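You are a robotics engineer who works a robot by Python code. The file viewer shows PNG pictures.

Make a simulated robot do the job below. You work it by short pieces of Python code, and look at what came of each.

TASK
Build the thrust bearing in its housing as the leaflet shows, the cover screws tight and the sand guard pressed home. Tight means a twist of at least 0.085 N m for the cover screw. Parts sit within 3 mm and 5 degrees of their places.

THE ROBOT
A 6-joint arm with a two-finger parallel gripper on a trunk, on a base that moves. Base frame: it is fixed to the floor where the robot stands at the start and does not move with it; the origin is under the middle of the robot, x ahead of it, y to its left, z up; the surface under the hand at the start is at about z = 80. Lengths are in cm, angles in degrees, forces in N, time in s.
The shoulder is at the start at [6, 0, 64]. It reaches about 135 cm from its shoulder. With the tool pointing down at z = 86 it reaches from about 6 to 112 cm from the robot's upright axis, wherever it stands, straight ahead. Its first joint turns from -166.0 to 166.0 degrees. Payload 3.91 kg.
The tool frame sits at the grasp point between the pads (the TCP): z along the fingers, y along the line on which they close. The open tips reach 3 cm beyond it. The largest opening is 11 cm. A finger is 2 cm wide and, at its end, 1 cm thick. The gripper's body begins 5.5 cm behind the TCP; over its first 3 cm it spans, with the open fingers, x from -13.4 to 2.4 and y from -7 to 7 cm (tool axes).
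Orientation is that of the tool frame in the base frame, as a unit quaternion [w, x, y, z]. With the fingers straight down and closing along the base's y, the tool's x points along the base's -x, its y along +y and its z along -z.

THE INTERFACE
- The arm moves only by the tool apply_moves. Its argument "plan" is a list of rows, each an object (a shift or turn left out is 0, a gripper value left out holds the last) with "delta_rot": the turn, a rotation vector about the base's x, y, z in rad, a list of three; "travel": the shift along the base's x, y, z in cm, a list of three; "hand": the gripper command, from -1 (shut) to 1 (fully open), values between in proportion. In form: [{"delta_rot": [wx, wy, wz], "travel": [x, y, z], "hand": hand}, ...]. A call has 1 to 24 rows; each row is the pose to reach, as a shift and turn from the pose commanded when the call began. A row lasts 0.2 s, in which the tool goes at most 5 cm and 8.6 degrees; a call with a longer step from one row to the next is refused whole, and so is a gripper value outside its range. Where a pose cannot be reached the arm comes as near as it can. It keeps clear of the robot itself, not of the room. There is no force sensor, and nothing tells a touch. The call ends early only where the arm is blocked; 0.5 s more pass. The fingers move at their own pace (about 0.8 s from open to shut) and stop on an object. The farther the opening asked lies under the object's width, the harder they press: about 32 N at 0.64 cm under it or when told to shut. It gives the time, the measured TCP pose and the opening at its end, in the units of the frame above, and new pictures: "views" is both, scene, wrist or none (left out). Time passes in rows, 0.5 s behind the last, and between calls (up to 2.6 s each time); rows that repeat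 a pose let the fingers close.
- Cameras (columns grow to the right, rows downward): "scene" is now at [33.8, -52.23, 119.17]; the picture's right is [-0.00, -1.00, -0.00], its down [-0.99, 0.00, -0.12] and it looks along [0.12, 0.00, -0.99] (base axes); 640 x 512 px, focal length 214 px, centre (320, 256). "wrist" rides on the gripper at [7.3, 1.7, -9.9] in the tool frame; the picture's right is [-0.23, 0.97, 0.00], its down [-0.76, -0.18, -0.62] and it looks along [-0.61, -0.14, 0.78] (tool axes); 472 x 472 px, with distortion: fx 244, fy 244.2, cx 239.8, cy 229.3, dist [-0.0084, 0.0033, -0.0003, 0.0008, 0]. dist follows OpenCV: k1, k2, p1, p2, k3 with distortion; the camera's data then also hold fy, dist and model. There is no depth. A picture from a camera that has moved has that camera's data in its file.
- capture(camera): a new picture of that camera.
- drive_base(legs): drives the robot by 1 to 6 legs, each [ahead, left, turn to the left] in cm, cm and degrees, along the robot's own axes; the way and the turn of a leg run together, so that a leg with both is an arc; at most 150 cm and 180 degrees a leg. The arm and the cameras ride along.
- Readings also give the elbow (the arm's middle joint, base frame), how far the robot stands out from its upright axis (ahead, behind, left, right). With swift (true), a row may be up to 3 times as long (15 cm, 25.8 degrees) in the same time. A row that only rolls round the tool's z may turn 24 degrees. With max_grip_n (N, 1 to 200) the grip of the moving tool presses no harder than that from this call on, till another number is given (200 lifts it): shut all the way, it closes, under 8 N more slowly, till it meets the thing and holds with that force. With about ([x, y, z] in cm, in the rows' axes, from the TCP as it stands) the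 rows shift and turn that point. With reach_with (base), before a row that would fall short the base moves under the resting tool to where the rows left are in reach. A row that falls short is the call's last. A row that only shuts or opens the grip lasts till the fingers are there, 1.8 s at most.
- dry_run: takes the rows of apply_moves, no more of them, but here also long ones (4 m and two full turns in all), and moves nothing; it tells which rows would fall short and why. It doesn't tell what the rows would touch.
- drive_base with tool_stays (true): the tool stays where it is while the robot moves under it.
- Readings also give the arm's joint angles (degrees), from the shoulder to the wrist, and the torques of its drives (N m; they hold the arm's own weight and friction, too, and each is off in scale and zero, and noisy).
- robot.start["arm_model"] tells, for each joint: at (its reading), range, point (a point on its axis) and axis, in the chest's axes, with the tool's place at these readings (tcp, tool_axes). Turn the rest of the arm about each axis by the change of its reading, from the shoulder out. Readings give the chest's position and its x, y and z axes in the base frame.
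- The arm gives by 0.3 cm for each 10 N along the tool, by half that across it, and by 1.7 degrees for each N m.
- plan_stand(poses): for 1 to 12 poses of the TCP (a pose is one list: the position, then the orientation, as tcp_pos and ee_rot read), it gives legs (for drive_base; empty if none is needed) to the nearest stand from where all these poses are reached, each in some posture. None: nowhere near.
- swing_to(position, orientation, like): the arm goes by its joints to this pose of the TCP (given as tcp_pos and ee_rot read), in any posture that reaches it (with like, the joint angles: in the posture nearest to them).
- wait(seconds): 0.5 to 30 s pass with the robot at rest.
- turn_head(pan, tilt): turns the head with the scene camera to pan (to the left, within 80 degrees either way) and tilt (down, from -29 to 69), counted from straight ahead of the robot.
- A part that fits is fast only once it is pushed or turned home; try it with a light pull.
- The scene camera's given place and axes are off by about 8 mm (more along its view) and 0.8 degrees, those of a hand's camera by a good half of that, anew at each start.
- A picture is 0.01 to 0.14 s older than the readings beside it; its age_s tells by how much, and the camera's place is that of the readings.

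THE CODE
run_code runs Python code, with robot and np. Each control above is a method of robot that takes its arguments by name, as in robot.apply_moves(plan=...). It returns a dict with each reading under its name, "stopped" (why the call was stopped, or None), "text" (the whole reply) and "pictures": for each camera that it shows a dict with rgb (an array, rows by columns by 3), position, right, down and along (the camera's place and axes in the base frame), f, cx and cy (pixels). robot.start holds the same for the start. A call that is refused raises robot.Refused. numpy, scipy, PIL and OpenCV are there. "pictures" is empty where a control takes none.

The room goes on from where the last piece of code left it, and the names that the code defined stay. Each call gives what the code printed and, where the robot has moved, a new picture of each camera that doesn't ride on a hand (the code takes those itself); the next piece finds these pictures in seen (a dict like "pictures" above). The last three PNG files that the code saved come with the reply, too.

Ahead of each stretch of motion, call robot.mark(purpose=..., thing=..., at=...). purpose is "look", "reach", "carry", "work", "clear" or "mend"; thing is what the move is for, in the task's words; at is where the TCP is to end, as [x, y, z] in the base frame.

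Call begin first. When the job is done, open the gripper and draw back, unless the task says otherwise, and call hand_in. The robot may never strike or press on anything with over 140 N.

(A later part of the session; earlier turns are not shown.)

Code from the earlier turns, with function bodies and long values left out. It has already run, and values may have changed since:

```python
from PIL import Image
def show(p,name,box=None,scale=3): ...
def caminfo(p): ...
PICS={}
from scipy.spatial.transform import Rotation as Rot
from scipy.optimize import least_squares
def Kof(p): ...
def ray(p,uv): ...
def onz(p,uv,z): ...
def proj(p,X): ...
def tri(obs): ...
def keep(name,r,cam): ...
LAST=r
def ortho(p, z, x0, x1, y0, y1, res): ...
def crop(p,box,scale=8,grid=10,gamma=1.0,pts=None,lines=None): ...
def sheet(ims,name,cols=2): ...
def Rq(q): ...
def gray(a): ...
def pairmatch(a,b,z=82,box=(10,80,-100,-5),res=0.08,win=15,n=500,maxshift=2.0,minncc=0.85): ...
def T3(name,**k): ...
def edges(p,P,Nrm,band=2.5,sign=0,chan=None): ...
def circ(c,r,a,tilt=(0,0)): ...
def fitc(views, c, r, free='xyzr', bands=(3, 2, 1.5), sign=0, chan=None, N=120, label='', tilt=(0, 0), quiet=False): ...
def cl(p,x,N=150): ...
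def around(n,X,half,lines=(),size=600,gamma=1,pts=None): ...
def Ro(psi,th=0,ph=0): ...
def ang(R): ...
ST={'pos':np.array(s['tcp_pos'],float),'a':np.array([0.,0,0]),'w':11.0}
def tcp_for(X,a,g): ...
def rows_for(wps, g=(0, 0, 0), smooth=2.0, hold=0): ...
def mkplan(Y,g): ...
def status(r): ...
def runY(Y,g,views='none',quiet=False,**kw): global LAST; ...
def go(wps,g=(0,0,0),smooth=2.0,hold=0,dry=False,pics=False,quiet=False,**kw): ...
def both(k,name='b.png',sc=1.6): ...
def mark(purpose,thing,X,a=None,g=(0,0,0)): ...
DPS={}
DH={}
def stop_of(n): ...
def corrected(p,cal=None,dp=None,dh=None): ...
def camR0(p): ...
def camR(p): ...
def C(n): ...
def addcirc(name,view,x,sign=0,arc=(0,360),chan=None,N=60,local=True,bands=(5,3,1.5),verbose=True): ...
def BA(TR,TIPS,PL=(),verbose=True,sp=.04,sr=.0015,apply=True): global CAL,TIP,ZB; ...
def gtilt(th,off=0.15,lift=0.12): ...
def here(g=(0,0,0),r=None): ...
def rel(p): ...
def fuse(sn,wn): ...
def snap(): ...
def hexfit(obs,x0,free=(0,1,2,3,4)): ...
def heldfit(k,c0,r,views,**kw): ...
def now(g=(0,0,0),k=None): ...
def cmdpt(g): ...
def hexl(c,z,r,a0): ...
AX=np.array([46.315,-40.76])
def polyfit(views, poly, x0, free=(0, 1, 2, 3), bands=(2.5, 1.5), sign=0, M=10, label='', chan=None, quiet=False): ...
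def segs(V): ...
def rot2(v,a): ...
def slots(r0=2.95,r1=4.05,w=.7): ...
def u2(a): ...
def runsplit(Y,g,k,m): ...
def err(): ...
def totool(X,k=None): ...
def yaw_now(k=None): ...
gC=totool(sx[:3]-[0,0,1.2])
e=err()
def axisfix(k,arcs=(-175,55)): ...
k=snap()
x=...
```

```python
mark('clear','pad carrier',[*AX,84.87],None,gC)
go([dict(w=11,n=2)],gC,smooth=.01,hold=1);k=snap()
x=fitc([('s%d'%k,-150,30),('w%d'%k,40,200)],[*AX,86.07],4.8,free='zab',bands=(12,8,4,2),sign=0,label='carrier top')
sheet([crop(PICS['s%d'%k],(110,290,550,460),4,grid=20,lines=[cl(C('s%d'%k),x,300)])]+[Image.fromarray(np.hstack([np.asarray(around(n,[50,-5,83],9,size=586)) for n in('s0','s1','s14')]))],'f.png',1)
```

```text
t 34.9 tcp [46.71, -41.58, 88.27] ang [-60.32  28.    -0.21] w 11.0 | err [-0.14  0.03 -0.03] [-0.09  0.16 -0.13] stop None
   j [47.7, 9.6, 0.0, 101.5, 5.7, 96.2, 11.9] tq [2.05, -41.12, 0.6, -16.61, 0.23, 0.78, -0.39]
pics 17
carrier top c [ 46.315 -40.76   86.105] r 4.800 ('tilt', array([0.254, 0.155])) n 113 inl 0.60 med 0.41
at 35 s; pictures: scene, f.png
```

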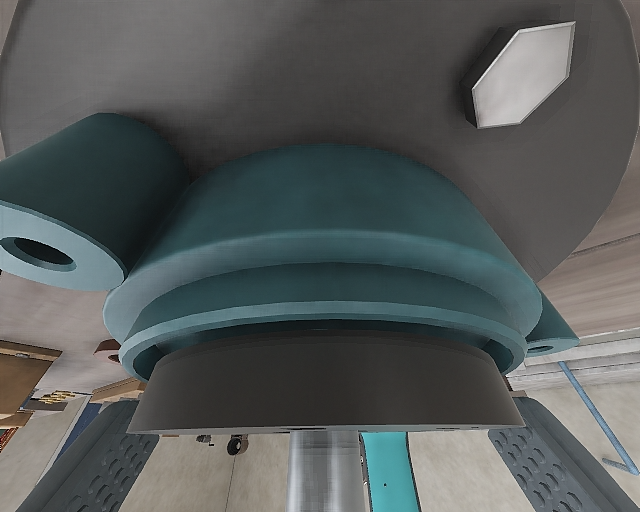

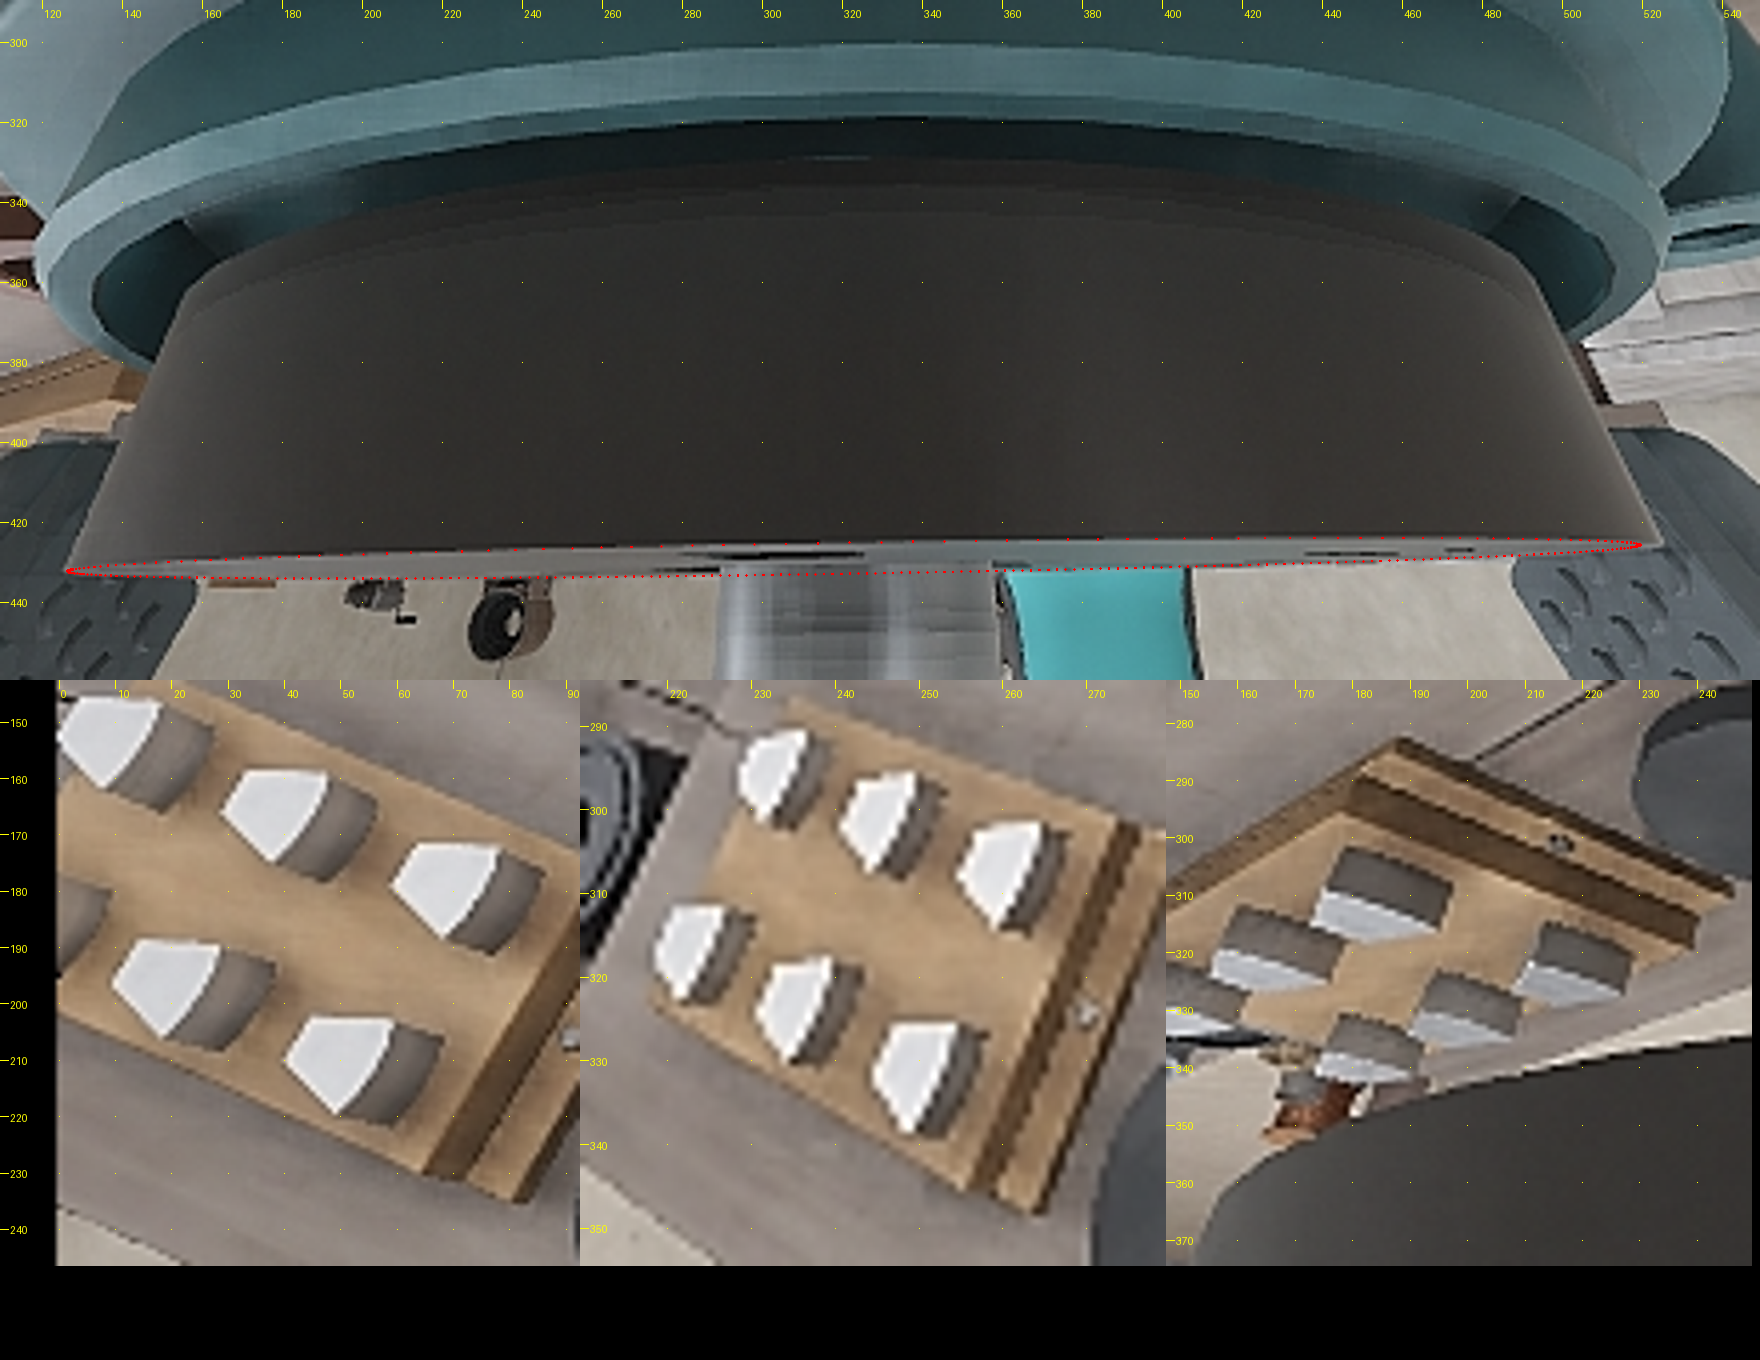

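```python
def T1(name,**k):
    X,e=tri([(C(n),np.array(uv,float)) for n,uv in k.items()]);print(name,np.round(X,2),e);return X
A=T1('outer far top',s0=(78.5,172.3),s1=(264.8,301.3),s14=(174.5,309))
B=T1('outer near top',s0=(68.6,188.5),s1=(260,314.2),s14=(195.5,315.5))
Ab=T1('outer far bot',s0=(86,177),s14=(179.5,302))
Bb=T1('outer near bot',s0=(77,191.3),s14=(197.5,308))
z=(A[2]+B[2])/2
for uv in((78.5,172.3),(68.6,188.5),(58.8,179),(62.3,171.6),(75,181.5)): print(onz(C('s0'),uv,z))
for n,uv in(('scr1',[(85,207),(743,744)]),('scr2',[(155,236),(773,749)]),('scr3',[(226,266),(806,755)])):
    T1(n,s0=np.array(uv[0])/3-.5,s1=np.array(uv[1])/3-.5)
ims=[ortho(C(n),z,38,62,-16,8,0.03) for n in('s0','s1')]
Image.fromarray(np.hstack(ims)).save('o.png')
print(T1('leaf tr',s0=(393,0),s1=(499,115)),T1('leaf bl',s0=(146.5,80),s1=(299,228.5)))
```

```text
outer far top [ 53.9  -11.2   83.51] [[-0.2, -0.4], [-0.0, 0.1], [0.4, -0.2]]
outer near top [ 50.95 -10.    83.46] [[0.4, -0.0], [-0.2, -0.1], [0.2, -0.0]]
outer far bot [ 53.66 -11.23  82.32] [[-0.3, -0.3], [0.4, -0.2]]
outer near bot [51.07 -9.82 82.12] [[-0.1, -0.2], [0.2, -0.1]]
[ 53.842 -11.221  83.484]
[50.937 -9.957 83.484]
[52.636 -8.069 83.484]
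[53.971 -8.464 83.484]
[ 52.184 -10.857  83.484]
scr1 [66.18 -9.79 90.41] [[-0.0, 0.0], [0.0, -0.0]]
scr2 [ 64.62 -13.4   90.4 ] [[0.1, -0.0], [-0.0, 0.0]]
scr3 [ 62.95 -17.11  90.46] [[0.1, -0.1], [-0.1, 0.1]]
leaf tr [ 65.66 -60.29  98.55] [[-1.4, 1.3], [1.3, -1.4]]
leaf bl [ 75.84 -17.63  79.56] [[0.3, -0.4], [-0.2, 0.3]]
[ 65.656 -60.286  98.549] [ 75.835 -17.634  79.561]
at 35 s; pictures: o.png
```

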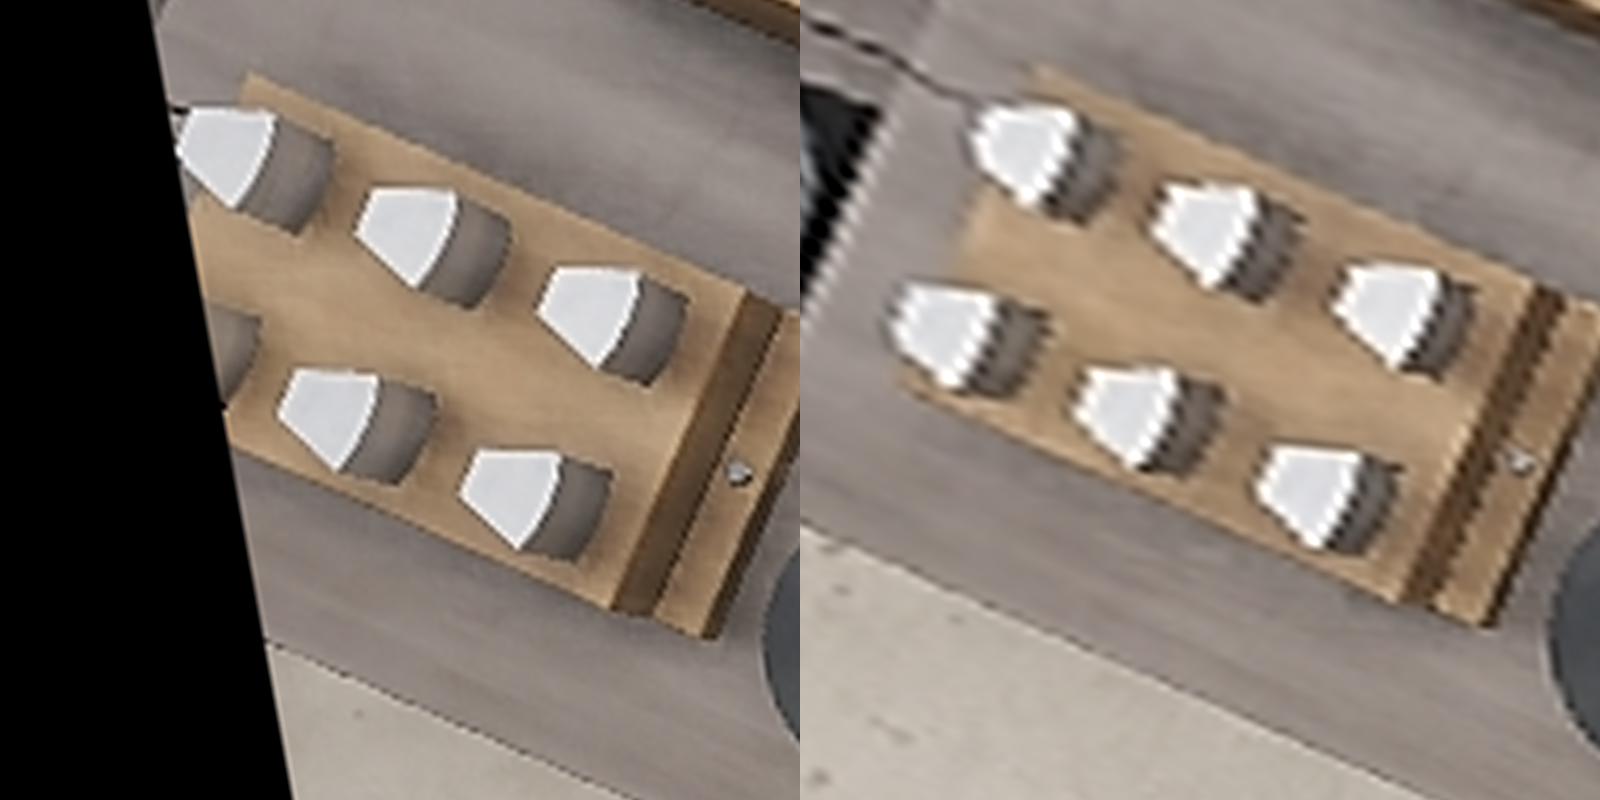

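```python
def toolplane(n,uv,x=0.97):
    c=C(n);d=ray(c,uv)@c['Rt'];o=(c['position']-c['T'])@c['Rt'];return o+d*((x-o[0])/d[:,:1])
P=toolplane('w3',[(299.5,166.3),(306,165),(313,163.5),(319,166),(331,187),(345,188),(350,193),(372,232),(394,262),(404,266)]);P[:,1]-=PICS['w3']['width']/2+.1;print(P[:,1:].round(2).tolist())
def padpoly(ro=4.7,ri=2.2,h=20,rc=3.45,n=3):
    V=[rot2([ro,0],a) for a in np.linspace(-h,h,n+1)]+[rot2([ri,0],h),rot2([ri,0],-h)]
    return segs([[v[0]-rc,v[1]] for v in V])
PADS=[]
for i in range(3):
    for j in range(2):
        c=np.array([52.75,-9.65,83.5])+i*6*u2(66.3)+j*6*u2(156.3)
        x,PP=polyfit(['s0','s1'] if (i,j)!=(2,1) else ['s1'],padpoly(),[*c,-113.7,1],free=(0,1,3),sign=-1,chan=(0,0,1),M=5,bands=(2.5,1.5),label='pad %d%d'%(i,j));PADS.append((x,PP))
Image.fromarray(np.hstack([np.asarray(around(n,[52,-3,83],9,[q[1] for q in PADS],size=800)) for n in('s0','s1')])).save('o.png')
def quat(a): return np.roll(Rot.from_matrix(Ro(*a)).as_quat(),1).tolist()
def drypath(wps,g=(0,0,0),n=24):
    Y,g=rows_for(wps,g,1.0);i=np.unique(np.linspace(0,len(Y)-1,n).round().astype(int));r=robot.dry_run(plan=mkplan(Y[i],g));return r['text']
for az in(126.3,-173.7):
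    print(az,drypath([dict(d=[0,0,12]),dict(p=[*(AX+4.9*u2(az)[:2]),100],a=(az,0)),dict(p=[*(AX+4.9*u2(az)[:2]),89.2])]))
```

```text
[[-0.02, 3.02], [0.33, 3.02], [0.7, 3.02], [0.91, 2.6], [0.89, 0.37], [1.4, 0.08], [1.46, -0.37], [1.31, -2.94], [1.36, -4.35], [1.54, -4.55]]
pad 00 [  52.778   -9.668   83.5   -114.131    1.   ] n 60 inl 1.00
pad 01 [  47.326   -7.309   83.5   -113.427    1.   ] n 60 inl 1.00
pad 10 [  55.166   -4.202   83.5   -113.886    1.   ] n 60 inl 1.00
pad 11 [  49.695   -1.849   83.5   -113.849    1.   ] n 60 inl 0.98
pad 20 [  57.556    1.263   83.5   -113.717    1.   ] n 55 inl 1.00
pad 21 [  52.117    3.656   83.5   -114.446    1.   ] n 30 inl 1.00
126.3 would fall short: row 21, 22, 23, 24 (row 21: joint 6 at its end (1 is at the shoulder); short by 0.1 cm and 21.0 degrees; another posture of the arm reaches the last pose; with reach_with the robot looks for a place from which the rows are in reach)
-173.7 every row is in reach
at 35 s; pictures: scene, o.png
```

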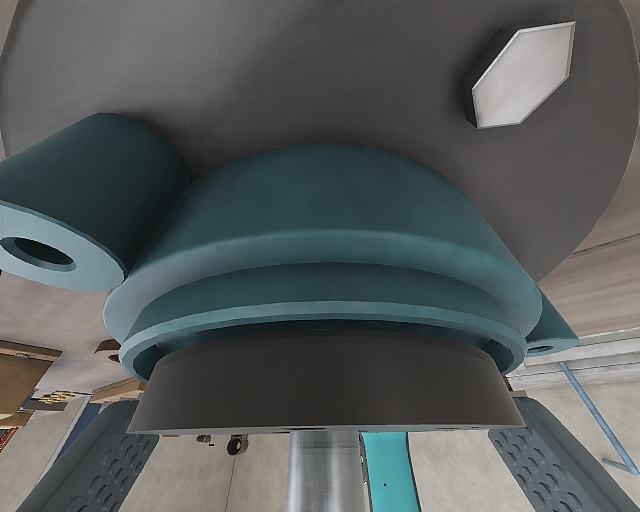

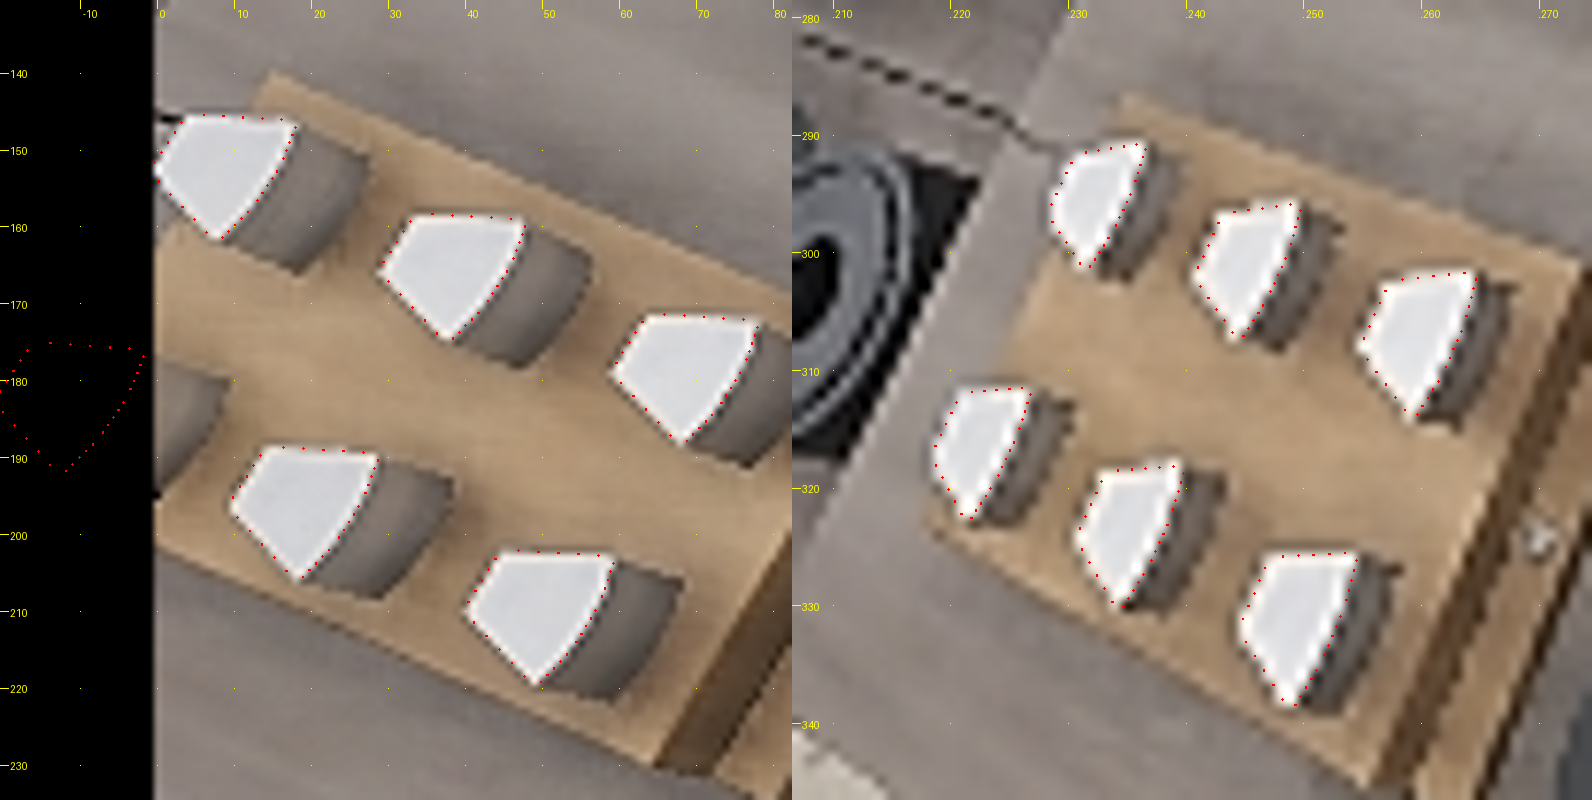

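```python
for az in(100,104,108,112,116,120,124,126.3,-190,-200,-210,-215):
    print(az,drypath([dict(d=[0,0,12]),dict(p=[*(AX+4.9*u2(126.3)[:2]),100],a=(az,0)),dict(p=[*(AX+4.9*u2(126.3)[:2]),89.2])])[:150])
```

```text
100 every row is in reach
104 every row is in reach
108 every row is in reach
112 every row is in reach
116 every row is in reach
120 would fall short: row 23, 24 (row 23: joint 6 at its end (1 is at the shoulder); short by 0.4 cm and 20.0 degrees; another posture of the arm reaches 
124 would fall short: row 22, 23, 24 (row 22: joint 6 at its end (1 is at the shoulder); short by 0.2 cm and 17.0 degrees; another posture of the arm reac
126.3 would fall short: row 21, 22, 23, 24 (row 21: joint 6 at its end (1 is at the shoulder); short by 0.1 cm and 21.0 degrees; another posture of the arm 
-190 every row is in reach
-200 every row is in reach
-210 every row is in reach
-215 every row is in reach
at 35 s; pictures: scene
```

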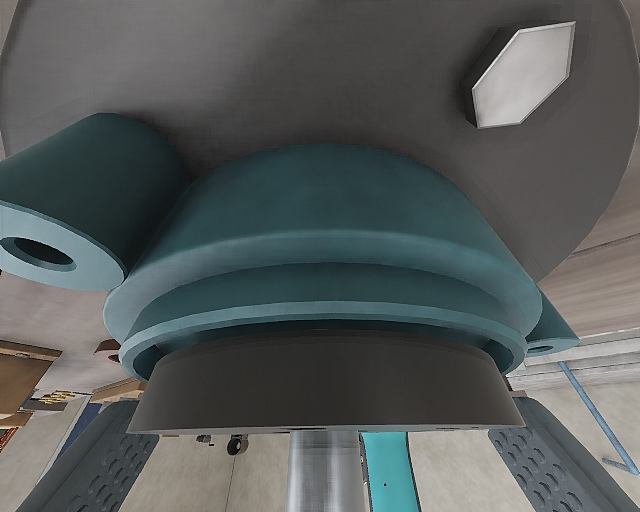

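```python
def mkplan(Y,g):
    Rc=Ro(*ST['a']);out=[];prev=np.zeros(3)
    for y in Y:
        v=Rot.from_matrix(Ro(*y[3:6])@Rc.T).as_rotvec();a=np.linalg.norm(v)
        if a>1e-6: v=min((v/a*(a+2*np.pi*k) for k in(-1,0,1)),key=lambda c:np.linalg.norm(c-prev))
        prev=v;out.append({'travel':(tcp_for(y[:3],y[3:6],g)-ST['pos']).tolist(),'delta_rot':v.tolist(),'hand':float(np.clip(y[6]/5.5-1,-1,1))})
    return out
for az in(120,126.3,127,128):
    print(az,drypath([dict(d=[0,0,12]),dict(p=[*(AX+4.9*u2(126.3)[:2]),100],a=(az,0)),dict(p=[*(AX+4.9*u2(126.3)[:2]),89.2])])[:150])
def boxpts(x,y,z,s=.7):
    g=np.meshgrid(*[np.linspace(a,b,max(2,int(abs(b-a)/s)+1)) for a,b in(x,y,z)],indexing='ij');P=np.stack(g,-1)
    m=np.ones(P.shape[:3],bool);m[1:-1,1:-1,1:-1]=False;return P[m]
BODY={'palm':np.vstack([boxpts((-2.05,2.05),(-7,7),(-7.7,-5.5)),boxpts((-2.4,2.4),(-7,7),(-8.5,-7.7)),boxpts((-4,4),(-7,7),(-24,-8.5),1.2)]),
      'head':boxpts((-11.6,-4.2),(-6,6),(-17,-3.8),1.0),'wcam':boxpts((2.4,10.5),(-1.5,5),(-14.5,-8.5),1.0)}
def fingers(w):
    return np.vstack([f*[1,sg,1] for sg in(1,-1) for f in(boxpts((-1,1),(w/2,w/2+1.05),(.4,3),.4),boxpts((-1.1,1.1),(w/2,w/2+1.6),(-5.5,.4),.5))])
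def dcyl(P,c,r,z1,z0=70):
    a=np.hypot(P[:,0]-c[0],P[:,1]-c[1])-r;b=np.maximum(P[:,2]-z1,z0-P[:,2])
    return np.where((a>0)&(b>0),np.hypot(a,b),np.maximum(a,b))
LB=np.array([57.9,-56.9,80.5]);Lu=u2(66.3);Lv=np.cos(np.radians(24))*np.array([0,0,1.])+np.sin(np.radians(24))*u2(-23.7);Ln=np.cross(Lu,Lv)
def dleaf(P):
    q=P-LB;a=q@Lu;b=q@Lv;return np.sqrt(np.maximum(0,np.maximum(-a,a-44))**2+np.maximum(0,b-35)**2+np.maximum(0,-(q@Ln)*np.sign(Ln@u2(-23.7)))**2)
ENV={'shaft':lambda P:dcyl(P,AX,.98,95.15),'leaflet':dleaf,'bench':lambda P:P[:,2]-80,'cover':lambda P:dcyl(P,(52.5,-89.5),8.2,90.5),
     'screws':lambda P:np.min([dcyl(P,c,.6,90.6) for c in((66.18,-9.79),(64.6,-13.4),(62.95,-17.1))],0),'housing':lambda P:dcyl(P,AX,8.2,84.1),'stack':lambda P:dcyl(P,AX,4.8,86.1)}
def clear(Y,g,held=None,skip=(),show=2.0):
    best={}
    Yd=np.vstack([np.linspace(a,b,4)[1:] for a,b in zip(Y[:-1],Y[1:])]+[Y[:1]])
    for i,y in enumerate(Yd):
        R=Ro(*y[3:6]);T=y[:3]-R@g;parts=dict(BODY,fing=fingers(y[6]))
        if held is not None: parts['held']=held
        for pn,P in parts.items():
            W=P@R.T+T
            for en,f in ENV.items():
                if (pn,en) in skip: continue
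                d=f(W).min()
                if d<best.get((pn,en),(99,))[0]: best[(pn,en)]=(round(float(d),2),i//3+1)
    print(len(Y),'rows; near:',{k:v for k,v in best.items() if v[0]<show})
# leaflet plane check from corners in s1
for uv in((772,320),(1438,728),(898,686),(1556,0)):
    c=C('s1');d=ray(c,np.array(uv)/3-.5)[0];X=c['position']+d*(((LB-c['position'])@Ln)/(d@Ln));print(X,(X-LB)@Lu,(X-LB)@Lv)
```

```text
120 every row is in reach
126.3 every row is in reach
127 every row is in reach
128 every row is in reach
[ 84.542 -26.512 107.858] 38.53419276921707 29.947205189767317
[ 58.033 -56.937  80.807] 0.01992521284708306 0.3355540847430774
[ 74.905 -18.564  80.864] 41.93832145069095 0.39846589573617747
[ 68.924 -61.617 107.431] 0.11199635005079137 29.479245105681027
at 35 s; pictures: scene
```

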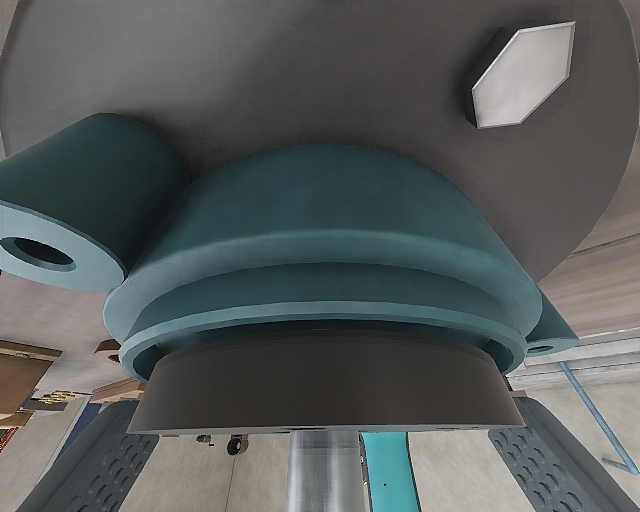

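```python
Lv=np.cos(np.radians(19))*np.array([0,0,1.])+np.sin(np.radians(19))*u2(-23.7);Ln=np.cross(Lu,Lv)
gP=np.array([1.42,0,1.9]);gt=np.array([0,0,3.])
PX=[q[0][:3].copy() for q in PADS]
tip=lambda X,a,g:tcp_for(X,(list(a)+[0,0])[:3],g)+Ro(*a)@gt
T=tip(PX[0]+[0,0,4],(-113.7,0),gP)
W=[dict(d=[0,0,6],v=3),dict(p=[46.5,-40.5,98.5],a=(-68,22),w=8),dict(p=[49,-26,97.5],a=(-95,8),w=5),dict(p=T+[0,0,2.5],a=(-113.7,0),w=4.4),dict(p=T,v=2)]
Y,g=rows_for(W,gt,2.0);clear(Y,g)
print(robot.dry_run(plan=mkplan(Y,g))['text'])
mark('clear','pad carrier',[46.5,-40.5,98.5],(-68,22),gt)
mark('reach','pad 1',PX[0],(-113.7,0),gP)
runY(Y,g);k=snap();both(k)
```

```text
16 rows; near: {('palm', 'shaft'): (0.8, 16), ('fing', 'housing'): (1.8, 16), ('fing', 'stack'): (0.66, 16)}
every row is in reach
t 39.4 tcp [52.01, -10.79, 89.45] ang [-113.67   -0.23   -0.28] w 4.42 | err [-0.2   0.18  0.05] [-0.09  0.35  0.03] stop None
   j [13.2, -10.4, 0.0, 119.3, -0.1, 71.2, 100.5] tq [2.47, -16.35, -0.82, -16.75, 0.03, -0.08, -0.23]
pics 18
at 39 s; pictures: scene, b.png
```

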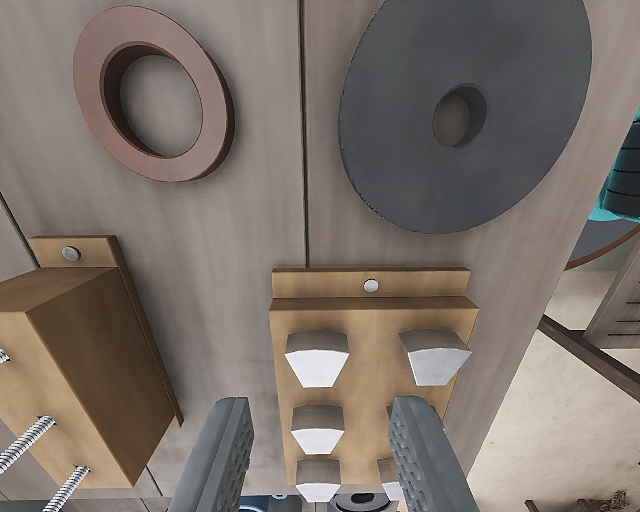

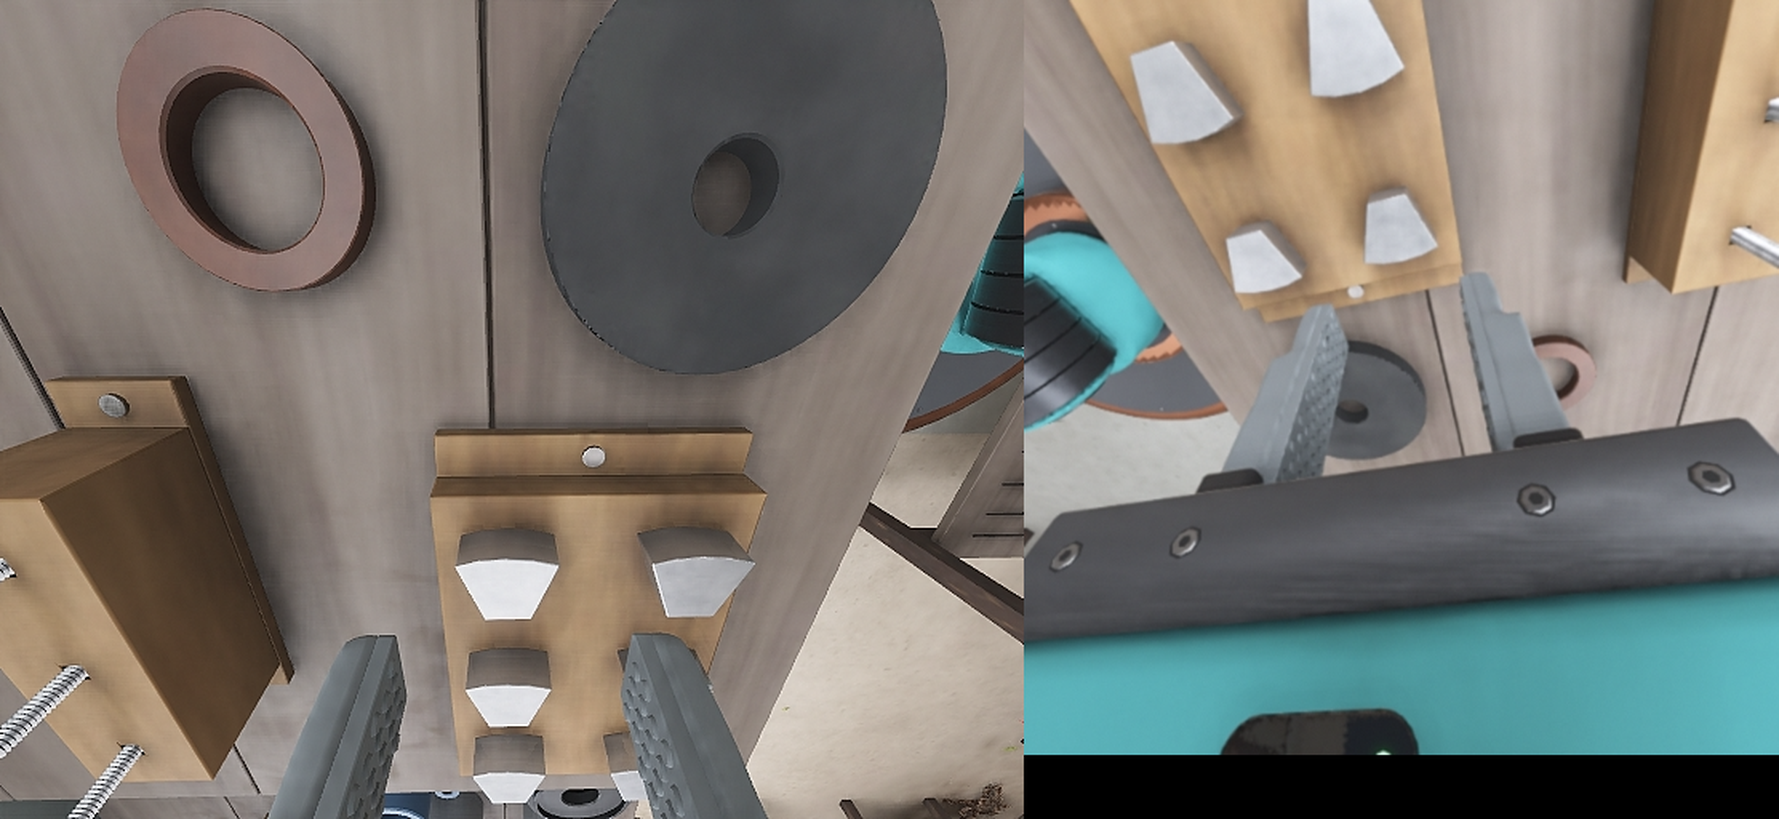

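```python
PADP=padpoly(n=4)
res=[]
for i in(0,1,2,3):
    x,PP=polyfit(['s18','w18'] if i<3 else ['w18','s0'],PADP,[*PX[i],-113.7,1],free=(0,1,2,3,4) if i<3 else (0,1,3),sign=-1,chan=(0,0,1),M=6,bands=(4,2.5,1.5),label='pad%d'%i);res.append(PP)
dk=fitc(['s18','s0','s1','s8','s14',('w8',-120,-20)],[43.2,-17.3,81.2],4.8,bands=(4,2.5,1.5),label='dark')
dki=fitc(['s18','s0'],dk[:3],1.1,free='xyr',bands=(4,2.5,1.5),label='dark hole')
br=fitc(['s18','s0','s1','w8','w14','s14'],[54.2,-22.7,81.0],2.8,bands=(5,2.5,1.5),label='brown')
bri=fitc(['s18','w8','w14'],br[:3],1.8,free='xyr',bands=(4,2.5,1.5),label='brown hole')
sheet([crop(PICS['s18'],(270,310,490,460),4,lines=[proj(C('s18'),q) for q in res]),crop(PICS['w18'],(100,50,320,200),4,lines=[proj(C('w18'),q) for q in res]),crop(PICS['s18'],(330,0,620,240),2.6,grid=20,lines=[cl(C('s18'),q) for q in(dk,dki)]),crop(PICS['s18'],(50,0,270,200),3.1,grid=20,lines=[cl(C('s18'),q) for q in(br,bri)])],'f.png')
```

```text
pad0 [  52.795   -9.756   83.577 -114.032    0.938] n 63 inl 0.78
pad1 [  47.563   -7.472   83.58  -113.313    0.948] n 64 inl 0.78
pad2 [  55.317   -3.75    83.196 -114.014    0.993] n 77 inl 0.79
pad3 [  49.642   -1.823   83.5   -113.727    1.   ] n 49 inl 0.86
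dark c [ 43.154 -17.437  81.469] r 4.760  n 553 inl 0.77 med 0.24
dark hole c [ 43.142 -17.518  81.469] r 1.065  n 147 inl 0.86 med 0.11
brown c [ 54.165 -22.499  80.966] r 2.835  n 711 inl 0.56 med 0.44
brown hole c [ 54.114 -22.439  80.966] r 1.847  n 354 inl 0.56 med 0.42
at 39 s; pictures: f.png
```

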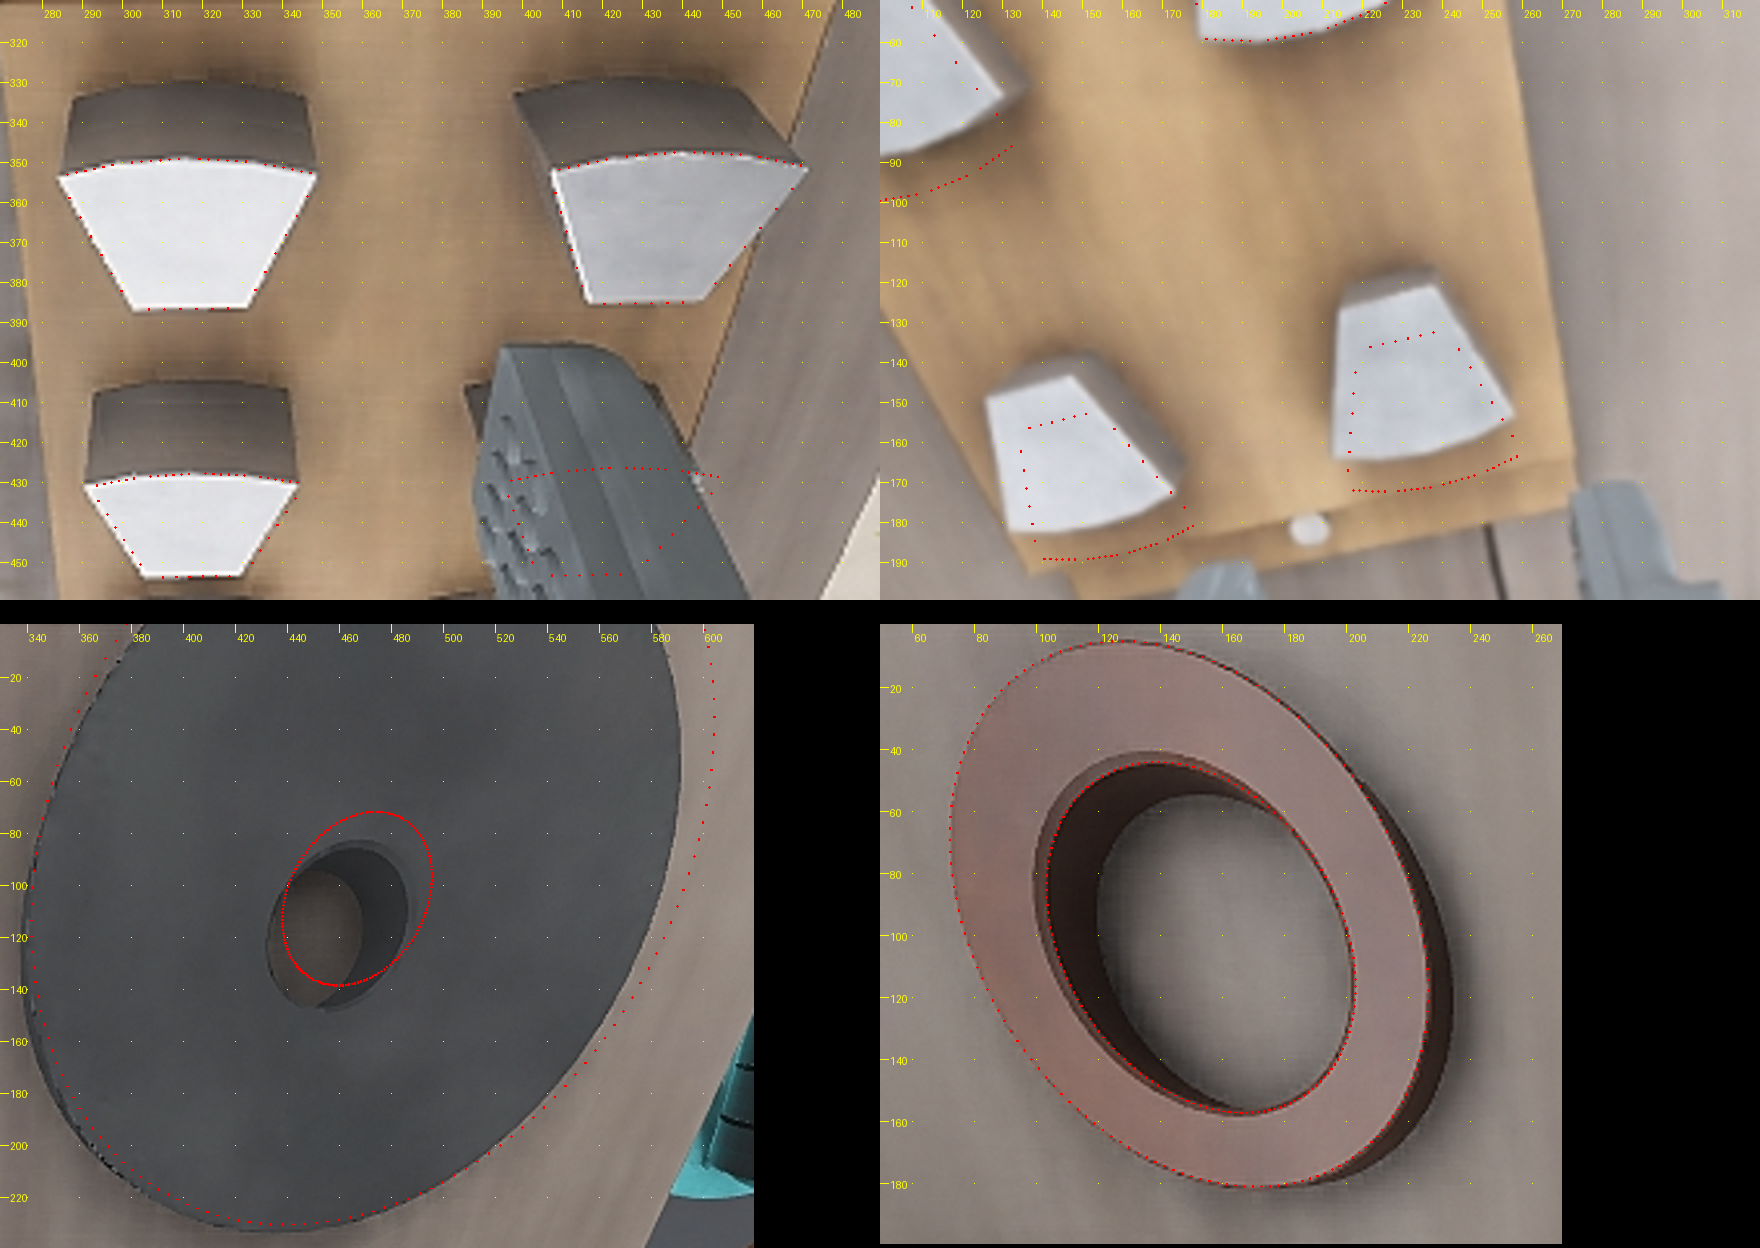

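```python
cs=[T1('o+',s18=(284,353.2),w18=(258.5,153.3)),T1('o-',s18=(348.6,352.8),w18=(213,164)),T1('i+',s18=(302.5,387.3),w18=(239,120)),T1('i-',s18=(331,386.6),w18=(214.3,126.7))]
cs1=[T1('o+',s18=(407,351.7),w18=(173.8,172.5)),T1('o-',s18=(471.6,351.5),w18=(132,182.2)),T1('i+',s18=(416.3,385.4),w18=(147.5,143)),T1('i-',s18=(445,384.5),w18=(126,149))]
print(np.linalg.norm(cs[0]-cs[1]),np.linalg.norm(cs[2]-cs[3]),np.linalg.norm(cs[0]-cs[2]))
T1('ib+',s18=(287.7,334),w18=(255,148))
T1('screw',s18=(370.7,285.5),w18=(207.3,181.7))
T1('rack corner',s18=(269.3,309.5),w18=(272,163.5))
print(now(),LAST['tcp_pos'],PICS['s18']['raw']['position']-PICS['s18']['position'],PICS['w18']['raw']['position']-PICS['w18']['position'],DH['s18'])
c=C('s18');print(proj(c,[c['T']+c['Rt']@[sx*.967,sy*(2.21+.1),3] for sx in(-1,1) for sy in(1,-1)]))
c=C('w18');print(proj(c,[c['T']+c['Rt']@[sx*.967,sy*(2.21+.1),3] for sx in(-1,1) for sy in(1,-1)]))
sheet([crop(PICS['s18'],(205,385,280,460)),crop(PICS['s18'],(370,385,445,460)),crop(PICS['w18'],(160,175,235,250)),crop(PICS['w18'],(255,155,330,230))],'f.png',4)
```

```text
o+ [ 54.03 -10.79  83.11] [[1.0, 0.1], [0.8, -0.0]]
o- [51.14 -9.54 83.15] [[0.9, 0.1], [0.6, -0.2]]
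i+ [54.22 -8.33 83.17] [[0.4, 0.0], [0.4, -0.1]]
i- [52.8  -7.74 83.18] [[1.0, 0.2], [0.9, -0.2]]
o+ [48.52 -8.39 83.12] [[0.6, 0.1], [0.3, -0.2]]
o- [45.6  -7.12 83.17] [[0.8, 0.2], [0.4, -0.3]]
i+ [48.68 -5.93 83.18] [[0.6, 0.2], [0.4, -0.2]]
i- [47.26 -5.35 83.18] [[0.8, 0.2], [0.5, -0.3]]
3.1433041764233383 1.5342703954465715 2.4684134798915585
ib+ [ 53.9  -10.81  81.89] [[2.4, 0.2], [1.8, -0.1]]
screw [ 48.89 -11.11  80.73] [[0.6, 0.1], [0.4, -0.1]]
rack corner [ 54.17 -12.54  81.72] [[1.4, 0.1], [1.0, 0.0]]
[ 52.063 -10.825  89.471] [52.01, -10.79, 89.45] [-0.027 -0.018 -0.003] [ 0.08  -0.018  0.023] [ 0.001 -0.004]
[[250.732 395.879]
 [398.477 394.425]
 [257.349 433.866]
 [390.587 432.27 ]]
[[276.371 201.725]
 [202.253 215.812]
 [271.71  172.29 ]
 [191.628 188.925]]
at 39 s; pictures: none, as the robot has not moved
```

```python
def tipsproj(n):
    c=C(n);return proj(c,[c['T']+c['Rt']@[sx*.967,sy*(PICS[n]['width']/2+.1),3] for sx in(-1,1) for sy in(1,-1)])
sheet([crop(PICS['s18'],(205,385,280,460),pts=tipsproj('s18')),crop(PICS['s18'],(370,385,445,460),pts=tipsproj('s18')),crop(PICS['w18'],(160,175,235,250),pts=tipsproj('w18')),crop(PICS['w18'],(255,155,330,230),pts=tipsproj('w18'))],'f.png',2)
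print(LAST['head pan, tilt'])
```

```text
[0.1, 21.9]
at 39 s; pictures: f.png
```

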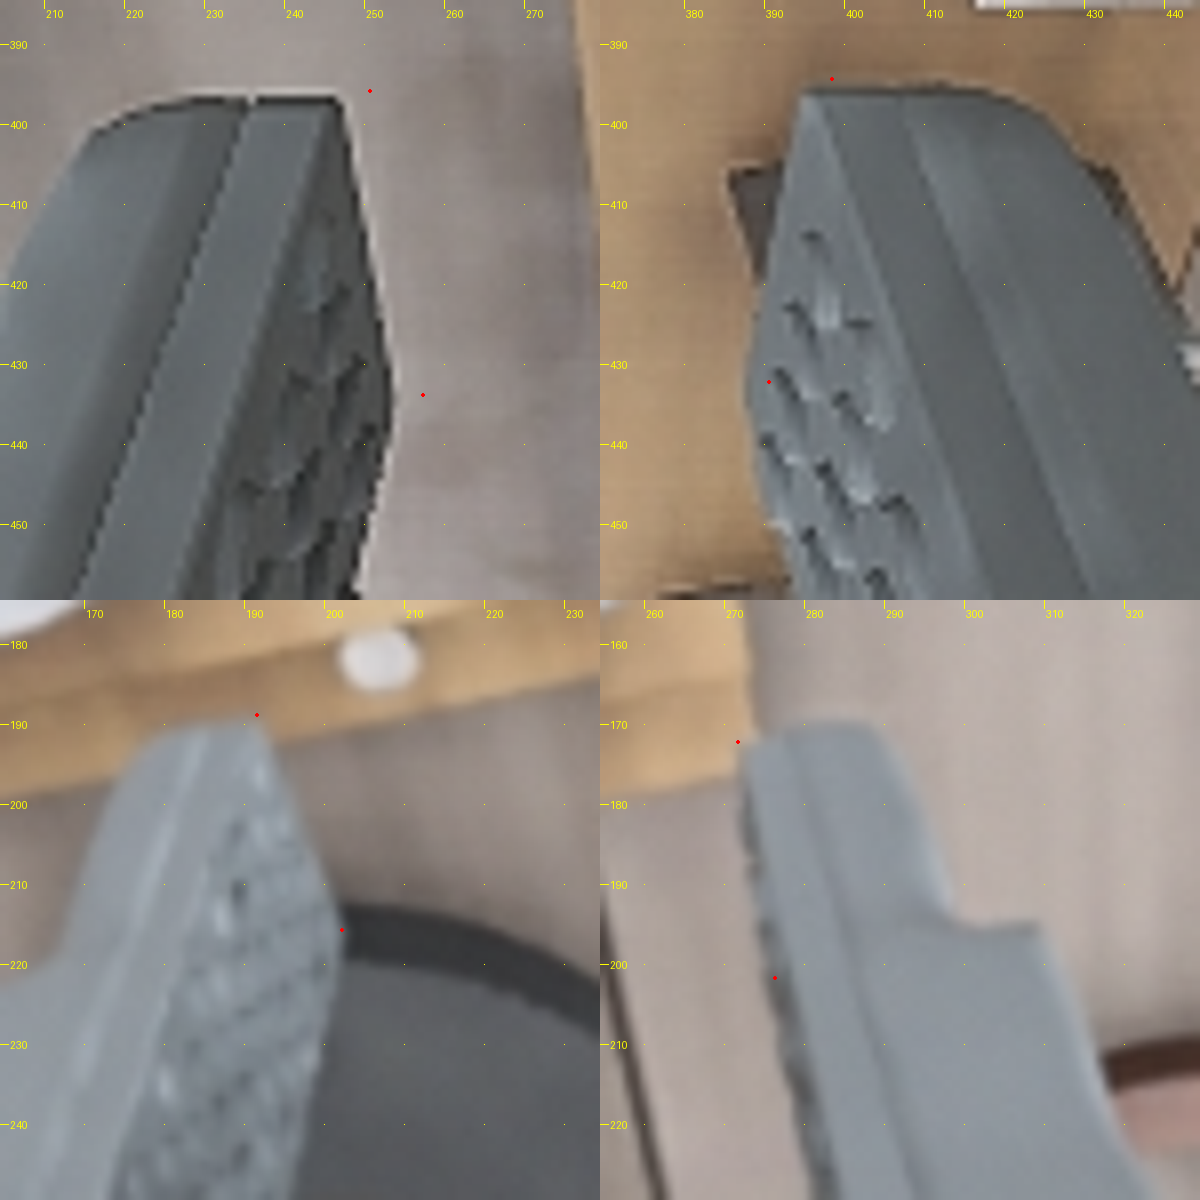

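```python
def fitdh(n,quiet=True,tilt_only_prior=.004):
    p=PICS[n];x=np.r_[DH.get(n,np.zeros(2)),0,0.88];x0=x.copy()
    def model(x):
        Y0=p['width']/2+.1+x[2];P=[];T=[];N=[]
        for sg in(1,-1):
            for a,b,nr,m in(((-.967,Y0+.08,3),(-.967,Y0+.55,3),(0,0,1),8),((-.75,Y0,3),(.75,Y0,3),(0,0,1),14),((.967,Y0,2.7),(.967,Y0,1.2),(1,0,0),12),((-.85,Y0+x[3],2.3),(-.85,Y0+x[3],1.0),(0,1,0),12)):
                f=np.array([1,sg,1]);a=np.array(a)*f;b=np.array(b)*f;P.append(np.linspace(a,b,m));T.append(np.tile((b-a)/np.linalg.norm(b-a),(m,1)));N.append(np.tile(np.array(nr)*f,(m,1)))
        return np.vstack(P),np.vstack(N),np.vstack(T)
    cam=lambda x:corrected(p,None,DPS.get(stop_of(n)),x[:2])
    for band in(5,3,1.5):
        c=cam(x);P,N,T=model(x);uv,nn,ok,b=edges(c,P@c['Rt'].T+c['T'],(N@c['Rt'].T,T@c['Rt'].T),band)
        def res(y):
            c=cam(y);r=((proj(c,model(y)[0][ok]@c['Rt'].T+c['T'])-uv[ok])*nn[ok]).sum(1)
            return np.r_[np.sign(r)*np.sqrt(np.log1p(r*r/.25)),(y-x0)/[.006,.006,.05,.05]]
        so=least_squares(res,x,x_scale=[.003,.003,.03,.03]);x=so.x
    DH[n]=x[:2].copy()
    if not quiet: print(n,np.degrees(x[:2]),x[2:],'inl',int(np.sum(abs(so.fun[:-4])<.8)),p['head'],end='')
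    return x
for k in range(2,19):
    n='s%d'%k;fitdh(n,False);p=PICS[n];Rr=camR0(p['raw']);print('  raw',np.degrees(Rot.from_matrix(camR0(p).T@Rr).as_rotvec()))
cs=[T1('o+',s18=(284,353.2),w18=(258.5,153.3)),T1('o-',s18=(348.6,352.8),w18=(213,164)),T1('i+',s18=(302.5,387.3),w18=(239,120)),T1('i-',s18=(331,386.6),w18=(214.3,126.7))]
```

```text
s2 [-0.044  0.177] [-0.045  1.061] inl 74 [0.2, 21.9]  raw [-0.043 -0.023  0.013]
s3 [0.044 0.01 ] [0.023 1.064] inl 72 [0.1, 21.9]  raw [0.045 0.007 0.017]
s4 [0.045 0.024] [0.023 1.068] inl 76 [0.1, 21.9]  raw [ 0.006 -0.019 -0.025]
s5 [0.045 0.024] [0.023 1.068] inl 76 [0.1, 21.9]  raw [ 0.006 -0.019 -0.025]
s6 [0.039 0.04 ] [0.028 1.073] inl 80 [0.1, 21.9]  raw [0.001 0.035 0.007]
s7 [0.044 0.049] [0.025 1.068] inl 52 [0.1, 21.9]  raw [-0.021 -0.004 -0.022]
s8 [0.034 0.032] [0.02  1.067] inl 53 [0.1, 21.9]  raw [-0.026  0.005  0.01 ]
s9 [ 0.039 -0.2  ] [-0.004  1.057] inl 51 [0.1, 21.9]  raw [ 0.01   0.019 -0.016]
s10 [ 0.068 -0.718] [-0.047  1.025] inl 50 [0.1, 21.9]  raw [ 0.012  0.044 -0.025]
s11 [-0.079  0.011] [-0.048  0.849] inl 50 [0.1, 21.9]  raw [ 0.01  -0.008  0.032]
s12 [ 0.28  -0.054] [0.032 0.662] inl 41 [0.1, 21.9]  raw [0.006 0.033 0.006]
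s13 [0.308 0.257] [0.084 0.65 ] inl 36 [0.1, 21.9]  raw [ 0.057 -0.031  0.006]
s14 [ 0.056 -0.27 ] [-0.008  1.071] inl 47 [0.1, 21.9]  raw [0.014 0.052 0.034]
s15 [ 0.059 -0.357] [-0.02   1.064] inl 44 [0.1, 21.9]  raw [ 0.011 -0.061  0.041]
s16 [ 0.064 -0.335] [-0.017  1.065] inl 44 [0.1, 21.9]  raw [ 0.023 -0.046 -0.017]
s17 [ 0.05  -0.215] [0.008 1.089] inl 48 [0.1, 21.9]  raw [ 0.022 -0.019  0.022]
s18 [ 0.42  -0.244] [0.008 0.989] inl 54 [0.1, 21.9]  raw [-0.046 -0.061  0.012]
o+ [ 53.98 -10.76  83.09] [[-0.2, -0.0], [-0.1, 0.0]]
o- [51.08 -9.52 83.15] [[-0.3, -0.1], [-0.2, 0.1]]
i+ [54.17 -8.3  83.15] [[-0.7, -0.1], [-0.6, 0.1]]
i- [52.75 -7.72 83.17] [[-0.1, -0.0], [-0.0, 0.0]]
at 39 s; pictures: none, as the robot has not moved
```

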